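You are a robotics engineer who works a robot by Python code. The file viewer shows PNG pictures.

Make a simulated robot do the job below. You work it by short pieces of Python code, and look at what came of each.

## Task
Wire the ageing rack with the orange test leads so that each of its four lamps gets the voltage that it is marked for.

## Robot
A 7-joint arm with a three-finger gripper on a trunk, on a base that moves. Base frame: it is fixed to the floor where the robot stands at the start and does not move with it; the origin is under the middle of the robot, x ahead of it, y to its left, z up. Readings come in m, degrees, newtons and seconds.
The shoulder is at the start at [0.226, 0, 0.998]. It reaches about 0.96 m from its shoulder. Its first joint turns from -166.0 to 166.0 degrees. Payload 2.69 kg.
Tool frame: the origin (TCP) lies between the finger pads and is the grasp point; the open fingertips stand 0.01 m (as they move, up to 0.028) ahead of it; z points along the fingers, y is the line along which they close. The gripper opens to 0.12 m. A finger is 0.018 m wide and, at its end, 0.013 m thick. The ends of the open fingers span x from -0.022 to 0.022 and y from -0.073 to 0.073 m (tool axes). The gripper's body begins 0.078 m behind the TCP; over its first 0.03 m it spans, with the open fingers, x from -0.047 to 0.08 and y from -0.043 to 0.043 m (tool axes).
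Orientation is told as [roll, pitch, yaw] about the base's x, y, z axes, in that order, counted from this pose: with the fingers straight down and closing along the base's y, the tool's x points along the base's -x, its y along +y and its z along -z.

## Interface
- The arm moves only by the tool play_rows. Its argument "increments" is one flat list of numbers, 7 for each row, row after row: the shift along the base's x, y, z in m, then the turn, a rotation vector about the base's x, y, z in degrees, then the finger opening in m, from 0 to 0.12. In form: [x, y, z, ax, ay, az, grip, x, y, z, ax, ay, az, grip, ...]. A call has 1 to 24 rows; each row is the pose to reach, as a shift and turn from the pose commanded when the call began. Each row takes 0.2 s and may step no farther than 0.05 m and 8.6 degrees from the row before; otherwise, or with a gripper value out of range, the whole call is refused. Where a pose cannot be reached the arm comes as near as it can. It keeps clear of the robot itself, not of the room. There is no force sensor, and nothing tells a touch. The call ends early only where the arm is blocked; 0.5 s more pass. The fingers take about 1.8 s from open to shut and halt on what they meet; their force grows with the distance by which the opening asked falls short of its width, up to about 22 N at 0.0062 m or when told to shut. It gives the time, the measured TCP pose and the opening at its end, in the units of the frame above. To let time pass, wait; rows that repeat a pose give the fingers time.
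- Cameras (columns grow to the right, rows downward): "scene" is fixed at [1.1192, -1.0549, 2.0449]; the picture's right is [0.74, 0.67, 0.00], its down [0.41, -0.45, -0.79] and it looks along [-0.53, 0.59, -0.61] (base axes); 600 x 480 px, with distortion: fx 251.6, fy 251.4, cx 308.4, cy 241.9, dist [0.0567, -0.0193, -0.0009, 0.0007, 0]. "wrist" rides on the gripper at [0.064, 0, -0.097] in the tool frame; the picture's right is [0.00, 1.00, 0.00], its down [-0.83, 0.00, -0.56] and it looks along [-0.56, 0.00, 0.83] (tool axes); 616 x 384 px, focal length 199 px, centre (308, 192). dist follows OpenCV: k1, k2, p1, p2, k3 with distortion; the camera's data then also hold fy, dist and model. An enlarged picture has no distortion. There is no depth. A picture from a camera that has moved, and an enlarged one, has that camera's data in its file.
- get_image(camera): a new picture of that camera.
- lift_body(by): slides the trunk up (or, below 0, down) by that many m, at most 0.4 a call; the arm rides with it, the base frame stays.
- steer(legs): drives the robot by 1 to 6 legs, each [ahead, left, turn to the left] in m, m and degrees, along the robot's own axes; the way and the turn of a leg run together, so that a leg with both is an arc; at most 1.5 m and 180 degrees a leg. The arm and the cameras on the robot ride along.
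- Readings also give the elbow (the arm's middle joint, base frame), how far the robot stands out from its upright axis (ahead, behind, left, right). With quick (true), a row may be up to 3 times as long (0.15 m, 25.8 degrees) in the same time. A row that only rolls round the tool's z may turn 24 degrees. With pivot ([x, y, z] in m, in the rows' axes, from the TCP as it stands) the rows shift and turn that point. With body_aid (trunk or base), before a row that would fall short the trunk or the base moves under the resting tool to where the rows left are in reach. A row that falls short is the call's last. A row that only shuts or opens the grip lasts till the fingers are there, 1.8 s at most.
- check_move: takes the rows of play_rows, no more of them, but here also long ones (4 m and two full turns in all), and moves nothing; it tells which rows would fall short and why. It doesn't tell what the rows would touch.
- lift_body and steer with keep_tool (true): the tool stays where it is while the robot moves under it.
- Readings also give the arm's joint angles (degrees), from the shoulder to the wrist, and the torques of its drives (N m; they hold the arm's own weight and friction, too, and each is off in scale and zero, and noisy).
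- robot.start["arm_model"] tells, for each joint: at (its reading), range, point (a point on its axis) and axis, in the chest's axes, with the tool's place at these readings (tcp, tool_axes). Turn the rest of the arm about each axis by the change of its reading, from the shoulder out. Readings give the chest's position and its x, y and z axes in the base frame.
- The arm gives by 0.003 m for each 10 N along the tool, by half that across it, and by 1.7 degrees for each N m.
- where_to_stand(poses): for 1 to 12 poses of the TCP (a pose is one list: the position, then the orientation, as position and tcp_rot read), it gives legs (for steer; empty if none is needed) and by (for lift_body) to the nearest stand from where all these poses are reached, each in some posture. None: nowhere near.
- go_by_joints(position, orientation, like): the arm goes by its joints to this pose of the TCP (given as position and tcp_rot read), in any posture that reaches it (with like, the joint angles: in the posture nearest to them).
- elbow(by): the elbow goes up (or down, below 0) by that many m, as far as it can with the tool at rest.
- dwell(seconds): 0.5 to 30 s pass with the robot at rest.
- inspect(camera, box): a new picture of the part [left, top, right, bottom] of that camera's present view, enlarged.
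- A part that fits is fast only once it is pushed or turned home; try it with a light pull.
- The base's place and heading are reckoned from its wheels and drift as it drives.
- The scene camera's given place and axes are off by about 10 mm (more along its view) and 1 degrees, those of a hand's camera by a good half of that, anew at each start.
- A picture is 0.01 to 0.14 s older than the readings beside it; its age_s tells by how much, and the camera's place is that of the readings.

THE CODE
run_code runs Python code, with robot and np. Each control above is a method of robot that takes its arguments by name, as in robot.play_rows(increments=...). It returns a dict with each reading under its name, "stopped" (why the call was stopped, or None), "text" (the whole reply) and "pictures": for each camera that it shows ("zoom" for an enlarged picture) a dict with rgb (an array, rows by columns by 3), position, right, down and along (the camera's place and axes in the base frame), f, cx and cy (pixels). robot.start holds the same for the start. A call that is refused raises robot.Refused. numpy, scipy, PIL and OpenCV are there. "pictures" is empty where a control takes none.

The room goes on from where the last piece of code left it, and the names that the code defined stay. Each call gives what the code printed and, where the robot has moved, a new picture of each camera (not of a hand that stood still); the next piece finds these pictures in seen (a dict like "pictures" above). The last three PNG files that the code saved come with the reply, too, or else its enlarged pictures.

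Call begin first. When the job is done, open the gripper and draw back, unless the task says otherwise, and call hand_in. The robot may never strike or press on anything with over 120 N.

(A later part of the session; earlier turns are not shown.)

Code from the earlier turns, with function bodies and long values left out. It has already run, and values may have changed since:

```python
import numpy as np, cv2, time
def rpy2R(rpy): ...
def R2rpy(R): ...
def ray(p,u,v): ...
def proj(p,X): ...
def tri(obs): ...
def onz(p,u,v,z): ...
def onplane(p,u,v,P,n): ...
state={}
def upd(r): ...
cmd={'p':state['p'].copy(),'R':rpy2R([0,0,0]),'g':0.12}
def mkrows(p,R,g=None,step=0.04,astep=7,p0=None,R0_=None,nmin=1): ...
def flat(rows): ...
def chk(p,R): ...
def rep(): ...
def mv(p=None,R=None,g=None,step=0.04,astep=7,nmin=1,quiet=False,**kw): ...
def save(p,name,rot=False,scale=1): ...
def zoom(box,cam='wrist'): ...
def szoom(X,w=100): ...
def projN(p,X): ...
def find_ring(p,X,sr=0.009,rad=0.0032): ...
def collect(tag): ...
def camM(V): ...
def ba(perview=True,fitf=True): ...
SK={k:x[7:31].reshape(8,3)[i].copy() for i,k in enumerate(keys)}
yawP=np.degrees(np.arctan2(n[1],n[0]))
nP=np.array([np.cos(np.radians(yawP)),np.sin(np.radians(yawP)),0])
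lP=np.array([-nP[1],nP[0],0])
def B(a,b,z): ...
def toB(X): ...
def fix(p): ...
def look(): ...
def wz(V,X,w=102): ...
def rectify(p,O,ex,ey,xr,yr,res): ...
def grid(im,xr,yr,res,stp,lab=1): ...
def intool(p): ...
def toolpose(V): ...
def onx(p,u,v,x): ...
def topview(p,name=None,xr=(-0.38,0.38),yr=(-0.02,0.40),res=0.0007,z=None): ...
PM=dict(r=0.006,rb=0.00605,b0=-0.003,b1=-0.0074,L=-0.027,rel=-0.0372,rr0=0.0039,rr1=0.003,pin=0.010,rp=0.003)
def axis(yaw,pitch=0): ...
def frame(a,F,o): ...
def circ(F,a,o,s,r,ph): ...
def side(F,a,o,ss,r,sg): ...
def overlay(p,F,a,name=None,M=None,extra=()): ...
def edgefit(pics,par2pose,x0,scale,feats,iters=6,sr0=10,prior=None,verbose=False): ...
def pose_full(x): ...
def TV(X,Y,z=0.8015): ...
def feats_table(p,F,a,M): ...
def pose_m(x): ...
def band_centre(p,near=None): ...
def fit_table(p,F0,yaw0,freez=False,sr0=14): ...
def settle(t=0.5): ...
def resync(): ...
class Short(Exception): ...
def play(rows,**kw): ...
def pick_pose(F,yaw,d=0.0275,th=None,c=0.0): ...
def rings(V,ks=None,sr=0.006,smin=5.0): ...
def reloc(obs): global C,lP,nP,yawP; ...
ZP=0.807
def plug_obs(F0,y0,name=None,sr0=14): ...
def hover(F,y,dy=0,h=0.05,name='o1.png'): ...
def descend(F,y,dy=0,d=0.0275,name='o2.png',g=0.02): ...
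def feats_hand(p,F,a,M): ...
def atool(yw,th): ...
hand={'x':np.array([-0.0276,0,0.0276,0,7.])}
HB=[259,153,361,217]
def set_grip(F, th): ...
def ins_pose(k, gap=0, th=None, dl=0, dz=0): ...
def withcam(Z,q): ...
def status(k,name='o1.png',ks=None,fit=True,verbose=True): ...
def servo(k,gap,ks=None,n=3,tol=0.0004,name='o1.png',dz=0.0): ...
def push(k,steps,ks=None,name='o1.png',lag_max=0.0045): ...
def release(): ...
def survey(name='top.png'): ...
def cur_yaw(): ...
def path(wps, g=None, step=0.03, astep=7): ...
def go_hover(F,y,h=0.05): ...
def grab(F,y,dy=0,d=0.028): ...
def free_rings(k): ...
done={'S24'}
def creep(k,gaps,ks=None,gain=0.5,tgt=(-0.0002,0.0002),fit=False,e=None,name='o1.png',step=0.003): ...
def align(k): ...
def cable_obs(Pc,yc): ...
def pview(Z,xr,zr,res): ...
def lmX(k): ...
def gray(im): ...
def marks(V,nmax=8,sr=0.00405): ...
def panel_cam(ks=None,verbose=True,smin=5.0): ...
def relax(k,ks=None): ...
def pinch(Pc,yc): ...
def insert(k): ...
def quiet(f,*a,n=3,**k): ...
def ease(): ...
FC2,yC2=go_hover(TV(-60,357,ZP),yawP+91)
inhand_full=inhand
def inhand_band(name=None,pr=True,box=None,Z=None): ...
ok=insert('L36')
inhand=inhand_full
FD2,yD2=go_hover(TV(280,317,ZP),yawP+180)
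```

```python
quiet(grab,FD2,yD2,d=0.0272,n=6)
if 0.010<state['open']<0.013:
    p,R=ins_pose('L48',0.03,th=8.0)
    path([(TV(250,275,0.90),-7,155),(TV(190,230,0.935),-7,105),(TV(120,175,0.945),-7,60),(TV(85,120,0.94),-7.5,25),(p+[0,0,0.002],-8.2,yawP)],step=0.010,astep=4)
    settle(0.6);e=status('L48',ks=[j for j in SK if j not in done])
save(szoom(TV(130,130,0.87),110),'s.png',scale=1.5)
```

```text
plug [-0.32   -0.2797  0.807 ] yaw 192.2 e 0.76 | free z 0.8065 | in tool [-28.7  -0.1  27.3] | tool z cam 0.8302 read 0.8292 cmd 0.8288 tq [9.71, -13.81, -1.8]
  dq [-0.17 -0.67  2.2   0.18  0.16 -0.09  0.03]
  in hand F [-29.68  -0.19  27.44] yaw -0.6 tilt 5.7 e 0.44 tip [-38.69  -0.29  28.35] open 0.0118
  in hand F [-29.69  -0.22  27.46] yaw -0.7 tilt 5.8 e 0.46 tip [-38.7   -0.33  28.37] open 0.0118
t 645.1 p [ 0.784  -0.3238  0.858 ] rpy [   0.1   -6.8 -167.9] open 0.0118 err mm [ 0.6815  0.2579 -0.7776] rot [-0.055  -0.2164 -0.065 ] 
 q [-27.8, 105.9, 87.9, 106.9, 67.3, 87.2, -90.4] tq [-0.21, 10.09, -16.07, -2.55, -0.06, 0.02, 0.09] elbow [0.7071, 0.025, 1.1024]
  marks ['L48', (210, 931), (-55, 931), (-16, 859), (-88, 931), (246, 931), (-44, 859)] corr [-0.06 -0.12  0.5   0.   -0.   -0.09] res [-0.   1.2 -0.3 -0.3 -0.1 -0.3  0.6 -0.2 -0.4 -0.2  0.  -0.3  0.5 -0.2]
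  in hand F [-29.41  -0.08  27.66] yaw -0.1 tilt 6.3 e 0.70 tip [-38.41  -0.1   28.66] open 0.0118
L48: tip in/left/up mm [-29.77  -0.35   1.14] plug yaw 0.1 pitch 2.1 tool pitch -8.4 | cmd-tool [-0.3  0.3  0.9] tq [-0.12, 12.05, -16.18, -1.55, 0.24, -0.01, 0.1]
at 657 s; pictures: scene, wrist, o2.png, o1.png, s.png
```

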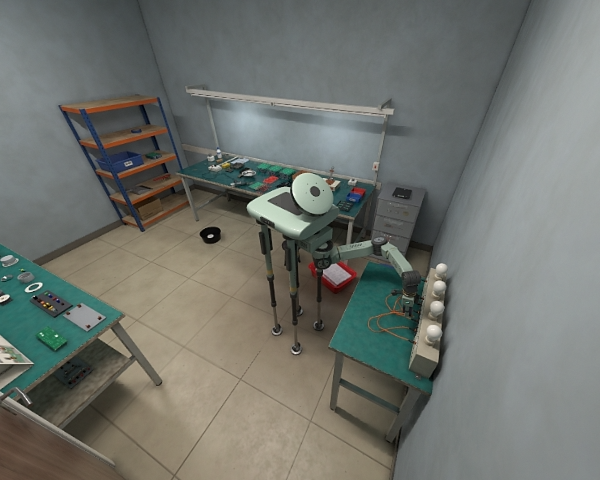

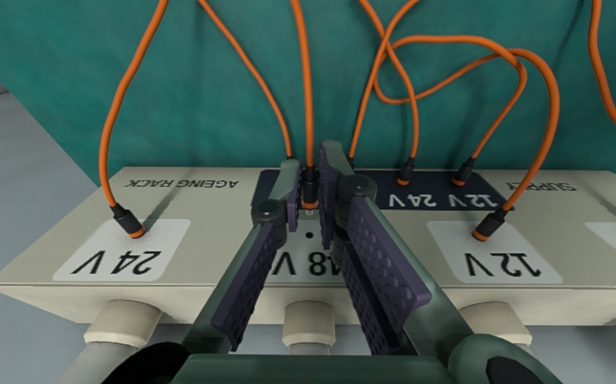

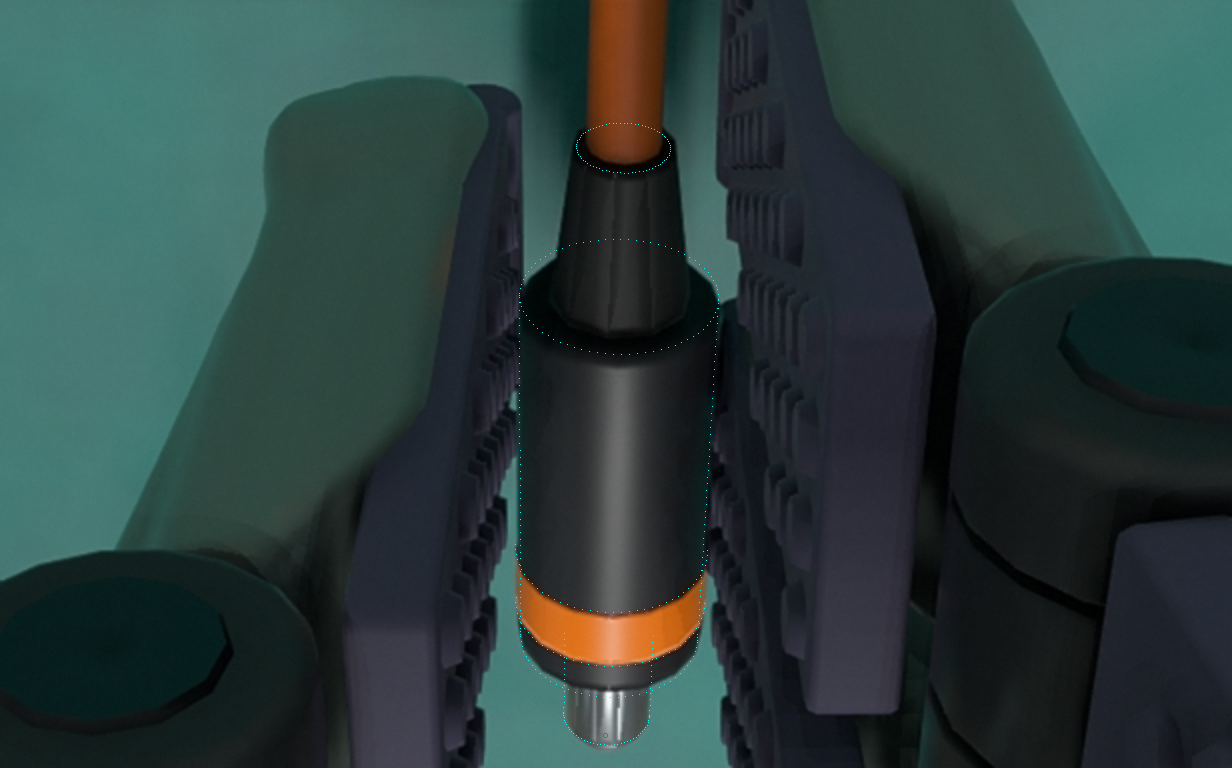

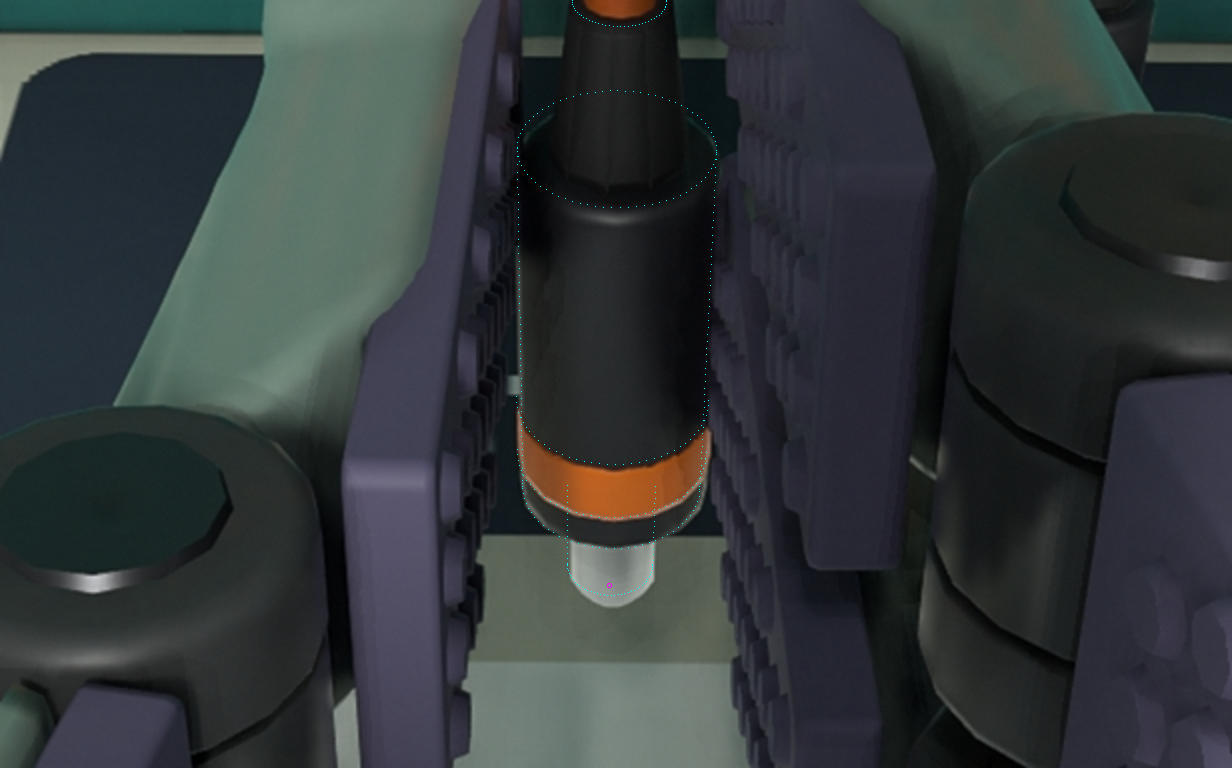

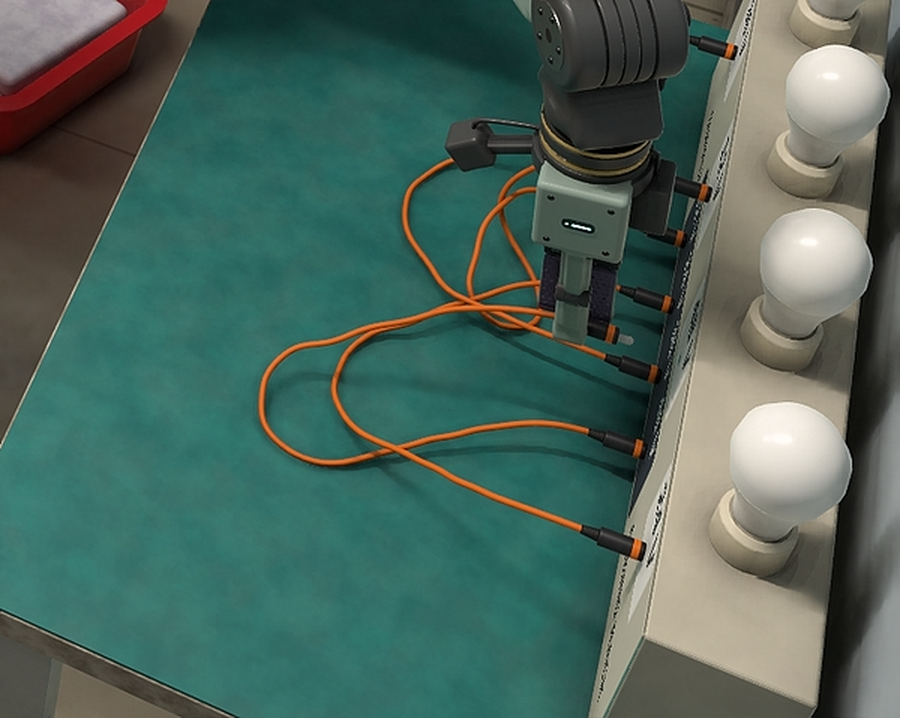

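```python
mv(R=rpy2R([0,-7.8,yawP]),quiet=True);settle(0.5)
e=quiet(align,'L48');tqfree=np.array(state['r']['joint torques']);ok=insert('L48')
if ok: e=quiet(relax,'L48')
```

```text
L48: tip in/left/up mm [-8.68 -0.16  1.26] plug yaw 0.0 pitch 1.5 tool pitch -8.0 | cmd-tool [-0.4  0.  -1.1] tq [-0.12, 12.58, -16.19, -1.32, 0.22, -0.05, 0.1]
L48: tip in/left/up mm [-3.98  1.1   0.79] plug yaw 0.0 pitch 1.5 tool pitch -7.9 | cmd-tool [-1.4 -1.3 -1.1] tq [-0.1, 12.39, -16.21, -1.21, 0.22, -0.04, 0.07]
L48: tip in/left/up mm [-3.08 -0.6   0.71] plug yaw 0.0 pitch 1.5 tool pitch -8.0 | cmd-tool [-0.9 -0.2 -1.4] tq [-0.1, 12.81, -16.13, -1.29, 0.22, -0.05, 0.08]
  in [-0.1  -0.07  0.06] lag 0.5 slip -0.0 tilt 7.1 T 0.78
  in [1.87 0.06 0.1 ] lag 0.4 slip -0.0 tilt 7.0 T 1.30
  in [2.65 0.06 0.06] lag 1.7 slip -0.0 tilt 7.1 T 1.14
  in [3.7  0.04 0.08] lag 2.6 slip -0.0 tilt 7.1 T 1.89
  in [ 4.38 -0.01  0.1 ] lag 3.8 slip 0.0 tilt 7.0 T 2.29
  in [ 7.7  -0.02  0.13] lag 2.5 slip -0.0 tilt 7.0 T 1.92
  in [ 8.76 -0.01  0.27] lag 2.7 slip -0.0 tilt 6.8 T 1.92
  in [ 8.76 -0.    0.26] lag 3.9 slip -0.0 tilt 6.8 T 1.90
  in [8.72 0.04 0.45] lag 4.9 slip 0.0 tilt 6.4 T 3.10
  in [ 8.82 -0.06  0.21] lag 6.0 slip 0.0 tilt 6.7 T 4.09
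HOME
  pull torque 0.9400000000000001 depth 0.008283550888943789 was 0.008828329416882543
  in hand F [-29.34  -0.01  27.8 ] yaw -0.1 tilt 6.7 e 0.79 tip [-38.33  -0.03  28.85] open 0.0118
L48: tip in/left/up mm [8.22 0.03 0.33] plug yaw -0.1 pitch 1.5 tool pitch -8.2 | cmd-tool [-1.4 -0.9 -0.9] tq [2.6, 12.36, -16.03, 1.07, -0.89, 0.36, 0.11]
at 682 s; pictures: scene, wrist, o1.png
```

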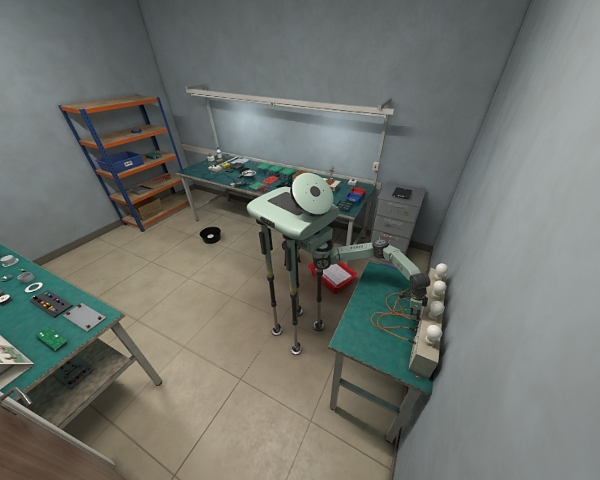

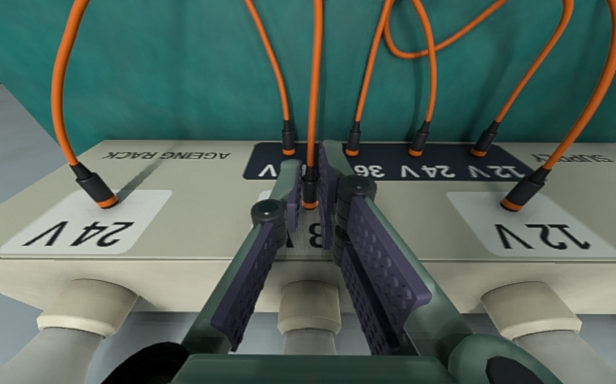

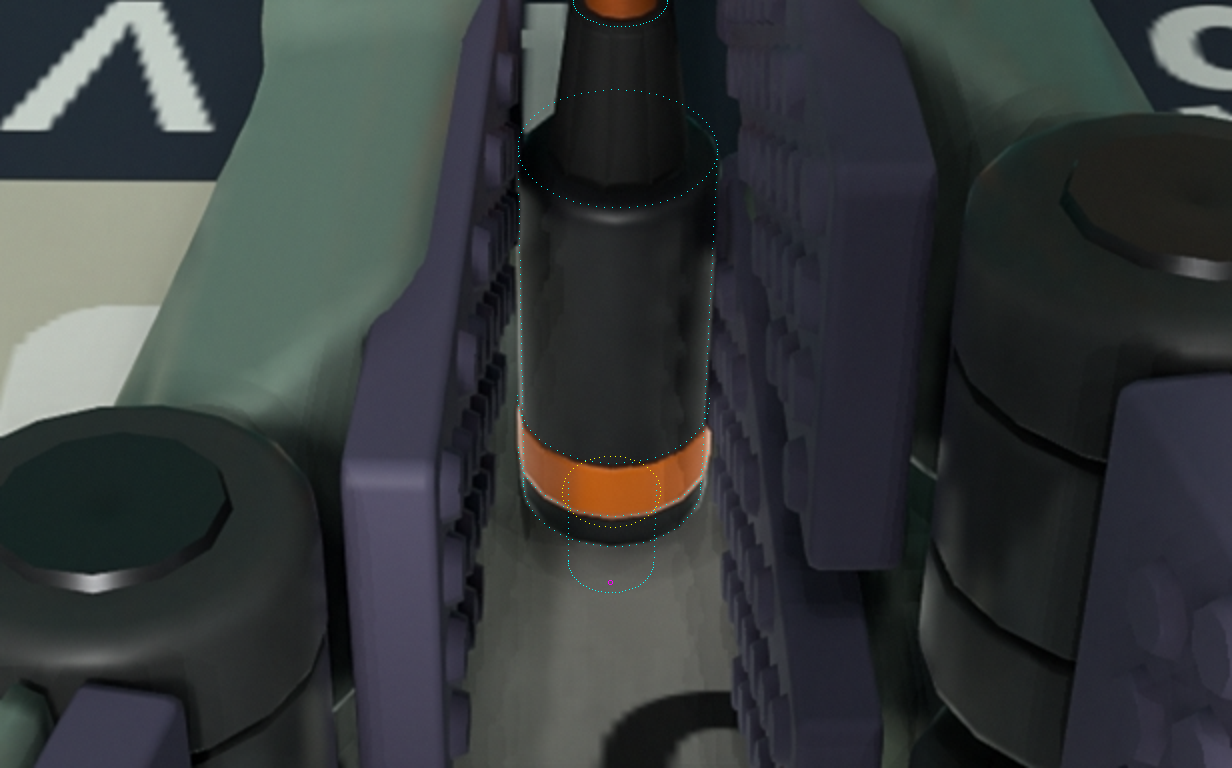

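```python
for i in range(8):
    mv(cmd['p']+(0.002 if i<2 else 0.0012)*nP,step=0.001,quiet=True);settle(0.5);e=quiet(status,'L48',None,[],verbose=False,n=1)
    dq=np.array(state['r']['joint torques'])-tqfree
    if np.hypot(dq[4],dq[5])>3.2: break
ease();e=status('L48','o1.png',[],verbose=False)
if e[0]>0.0085: done.add('L48');release()
```

```text
L48: tip in/left/up mm [8.25 0.   0.25] plug yaw -0.1 pitch 1.1 tool pitch -7.9 | cmd-tool [ 0.5 -0.8 -1.1] tq [1.8, 12.53, -15.49, -0.67, 0.04, -0.68, 0.16]
L48: tip in/left/up mm [8.32 0.   0.25] plug yaw -0.0 pitch 0.8 tool pitch -7.5 | cmd-tool [ 2.2 -0.8 -1.4] tq [1.08, 13.01, -16.02, -2.61, 1.05, -1.76, 0.2]
L48: tip in/left/up mm [ 8.75 -0.05  0.25] plug yaw -0.2 pitch 0.7 tool pitch -7.4 | cmd-tool [ 2.9 -0.9 -1.5] tq [0.12, 13.27, -16.16, -3.63, 1.51, -2.12, 0.16]
L48: tip in/left/up mm [ 8.73 -0.1   0.45] plug yaw -0.3 pitch 0.8 tool pitch -7.1 | cmd-tool [ 4.  -0.8 -1.6] tq [0.75, 13.47, -16.71, -4.48, 1.99, -3.02, 0.23]
  in hand F [-29.43  -0.02  27.88] yaw -0.0 tilt 6.9 e 0.59 tip [-38.42  -0.03  28.96] open 0.0118
L48: tip in/left/up mm [ 8.8  -0.07  0.21] plug yaw -0.1 pitch 0.9 tool pitch -7.8 | cmd-tool [-0.7 -0.9 -1.2] tq [0.7, 13.02, -16.2, -0.99, 0.16, -0.22, 0.13]
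at 693 s; pictures: scene, wrist, o1.png
```

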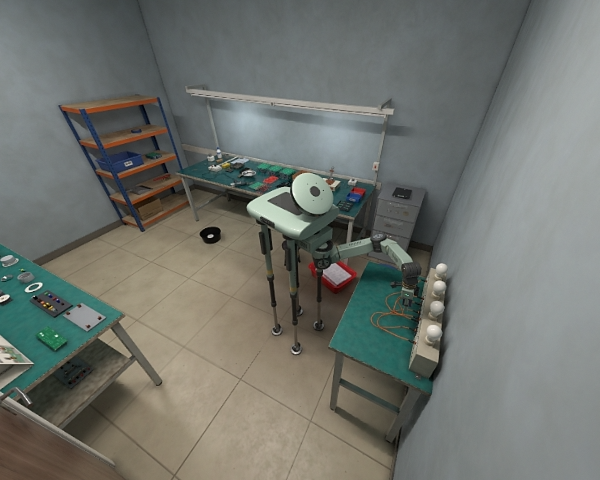

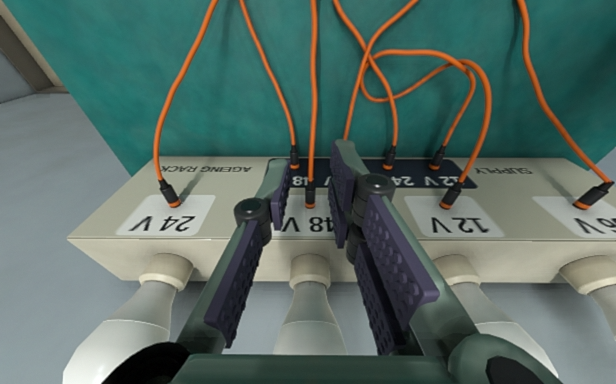

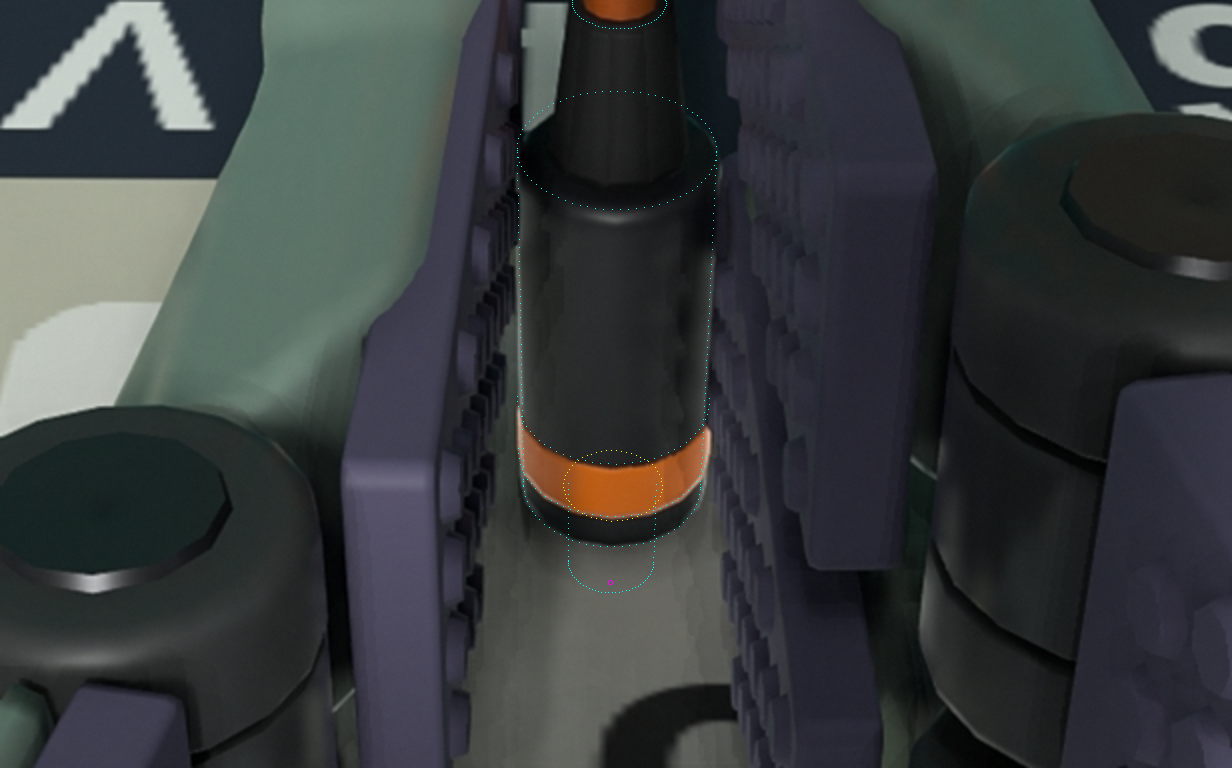

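```python
mv(B(-0.085,toB(cmd['p'])[1],0.995),rpy2R([0,-5,yawP]),quiet=True);mv(g=0.10,quiet=True);settle(10)
tiles={}
for b,kk in ((-0.225,['L24']),(-0.06,['L48','S48','S36']),(0.06,['L12','S24','S12']),(0.225,['L36'])):
    mv(B(-0.085,b,0.995),quiet=True);settle(0.7);q,V=panel_cam([],False)
    for k in kk:
        Z=withcam(wz(V,SK[k]-0.012*nP),q)
        def fb(p,F,a,M): f=feats_hand(p,F,a,M);return [f[0],f[1],f[2],f[4]]
        y,e,cnt,o=edgefit([Z],lambda y:(SK[k]+y[0]*nP+y[1]*lP,nP,PM),[0,0],np.array([1e-3]*2),fb,sr0=12,iters=7)
        print(k,'gap to panel mm %.2f side %.2f e %.2f'%(-y[0]*1000,y[1]*1000,e),cnt)
        im=cv2.rotate(np.ascontiguousarray(Z['rgb'][12:372,158:458]),cv2.ROTATE_180);cv2.putText(im,k,(5,25),0,0.8,(255,255,0),2);tiles[k]=im
save(np.vstack([np.hstack([tiles[k] for k in ('L36','L12','L48','L24')]),np.hstack([tiles[k] for k in ('S12','S24','S36','S48')])]),'plugs.png')
mv(B(-0.22,0.0,1.0),rpy2R([0,-12,yawP]),g=0.12,quiet=True);settle(0.7)
save(zoom([128,30,488,300]),'all.png',rot=True,scale=2)
save(szoom(TV(0,100,0.87),130),'s.png',scale=2)
```

```text
L24 gap to panel mm 0.78 side -0.02 e 0.26 [25, 23, 5, 5]
L48 gap to panel mm 0.41 side 0.03 e 0.26 [25, 24, 5, 5]
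S48 gap to panel mm 0.75 side -0.28 e 1.61 [25, 25, 8, 8]
S36 gap to panel mm 0.36 side 0.24 e 1.45 [25, 25, 8, 8]
L12 gap to panel mm 0.28 side -0.03 e 0.30 [25, 25, 5, 5]
S24 gap to panel mm 0.50 side -0.22 e 1.46 [25, 25, 8, 8]
S12 gap to panel mm 0.59 side -0.23 e 1.25 [25, 25, 8, 8]
L36 gap to panel mm 0.63 side 0.21 e 0.36 [25, 25, 6, 5]
at 715 s; pictures: scene, wrist, plugs.png, all.png, s.png
```

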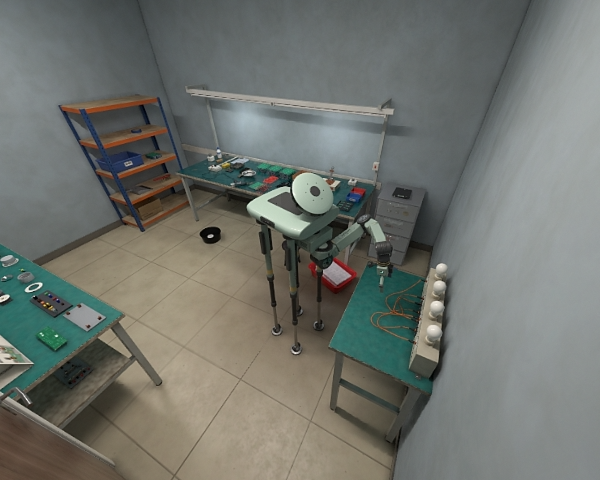

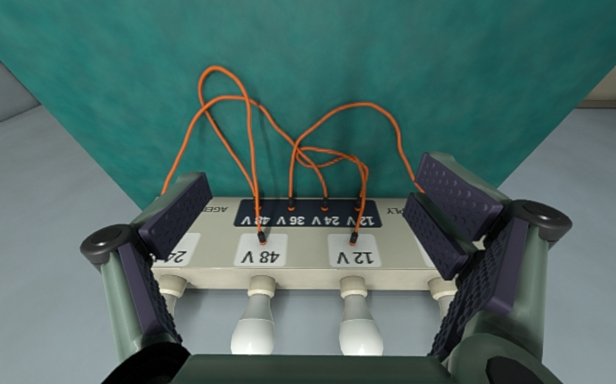

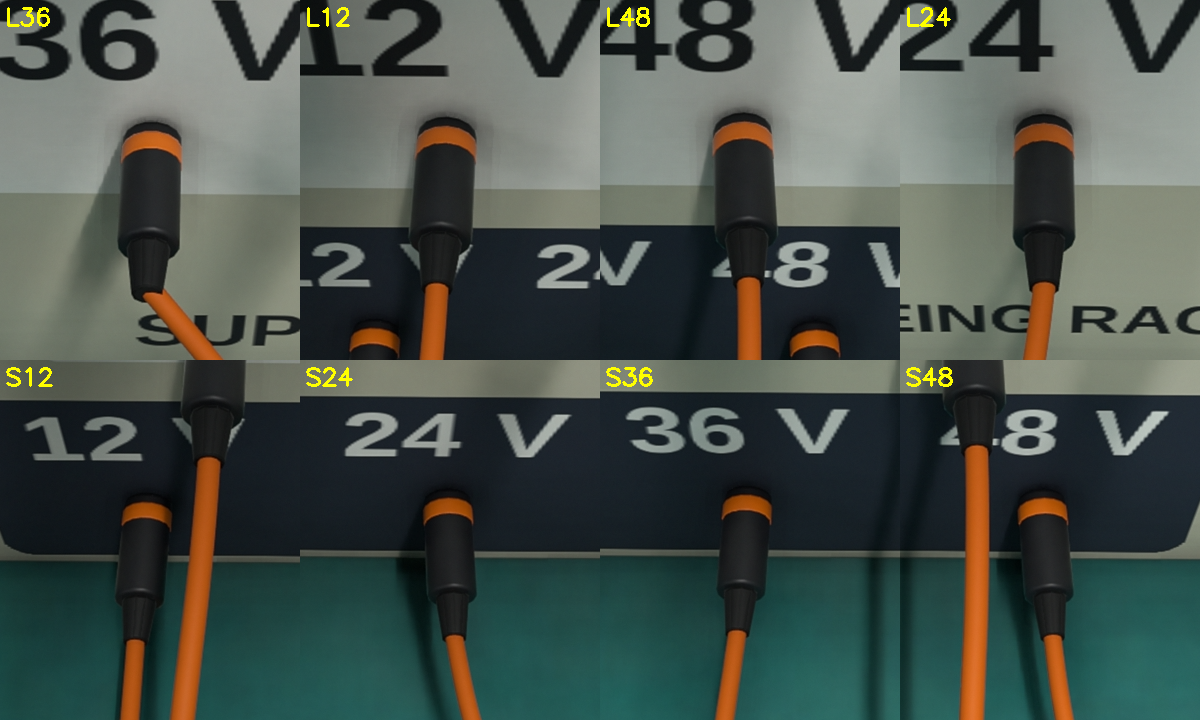

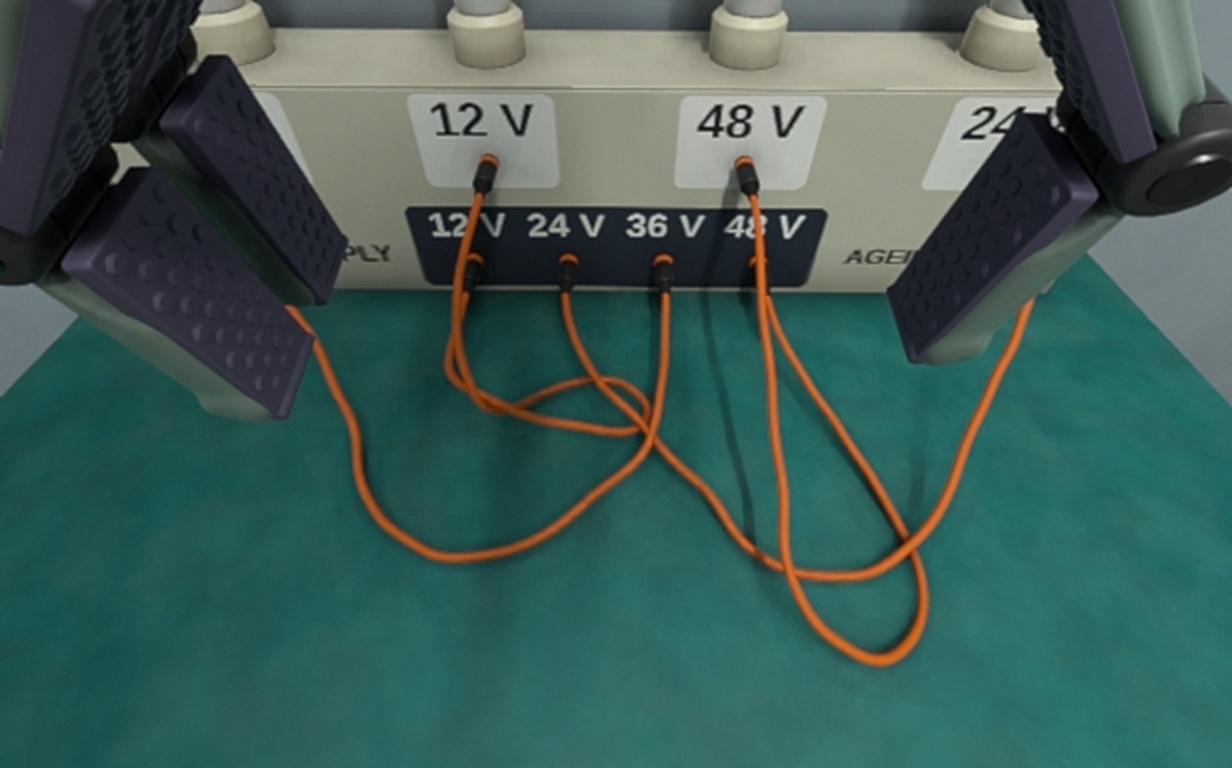

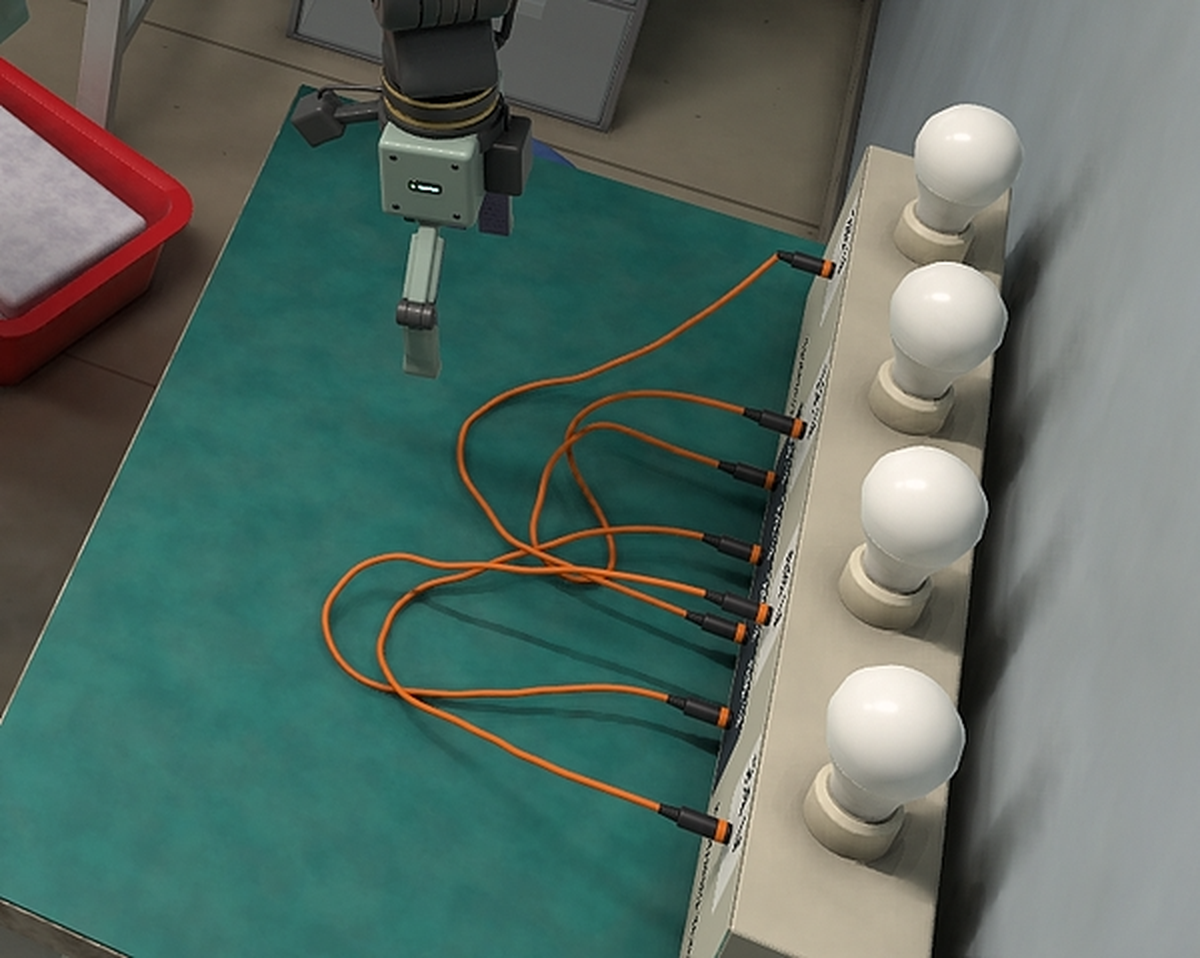

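```python
mv(B(-0.30,-0.02,1.04),rpy2R([0,-12,yawP]),g=0.12);settle(2)
save(szoom(TV(0,100,0.87),130),'s.png',scale=1.5)
```

```text
t 716.5 p [ 0.7052 -0.0727  1.0395] rpy [  0.2 -12.3  15.1] open 0.12 err mm [-0.902   1.1893 -0.5   ] rot [ 0.2667 -0.239   0.1709] 
 q [-78.9, 113.7, 50.3, 127.5, 58.5, 99.9, 105.3] tq [0.62, 5.96, -11.0, -6.82, 0.25, 0.13, 0.17] elbow [0.4727, 0.2083, 1.167]
at 718 s; pictures: scene, wrist, s.png
```

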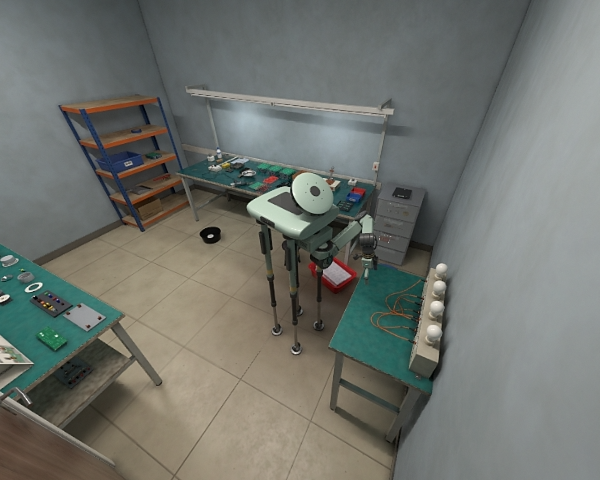

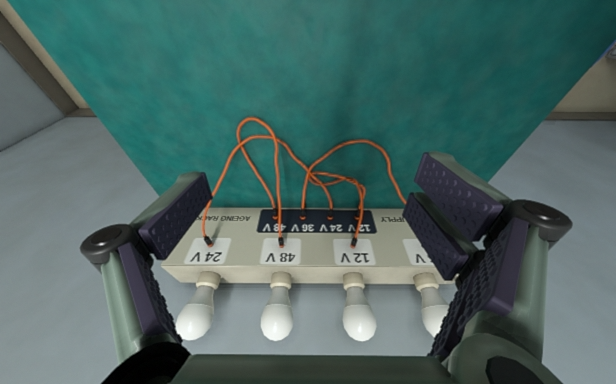

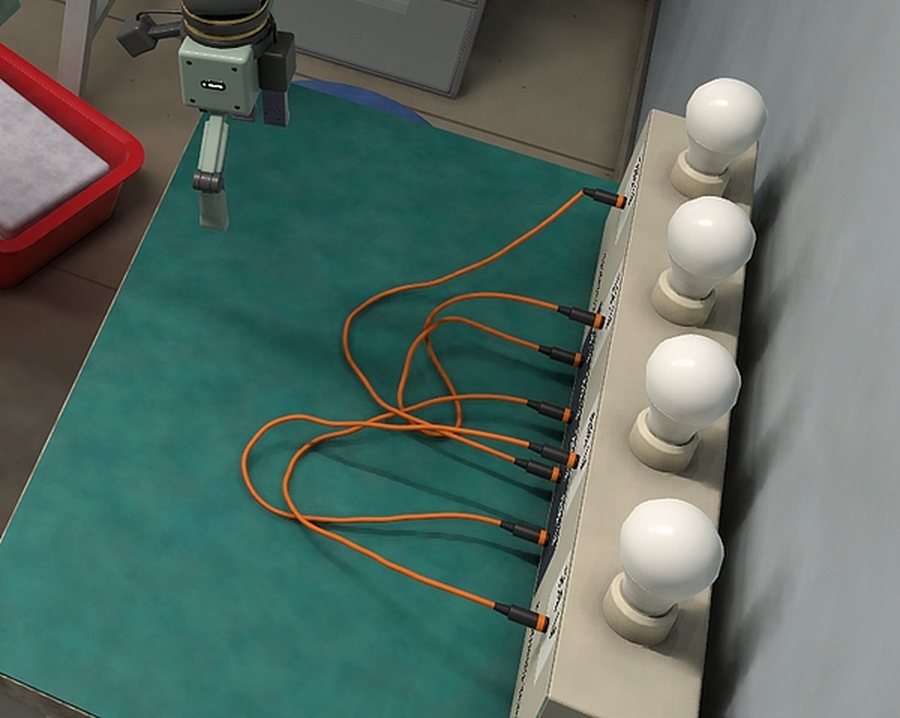

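Request:
hand_in()

```text
Handed in.
```

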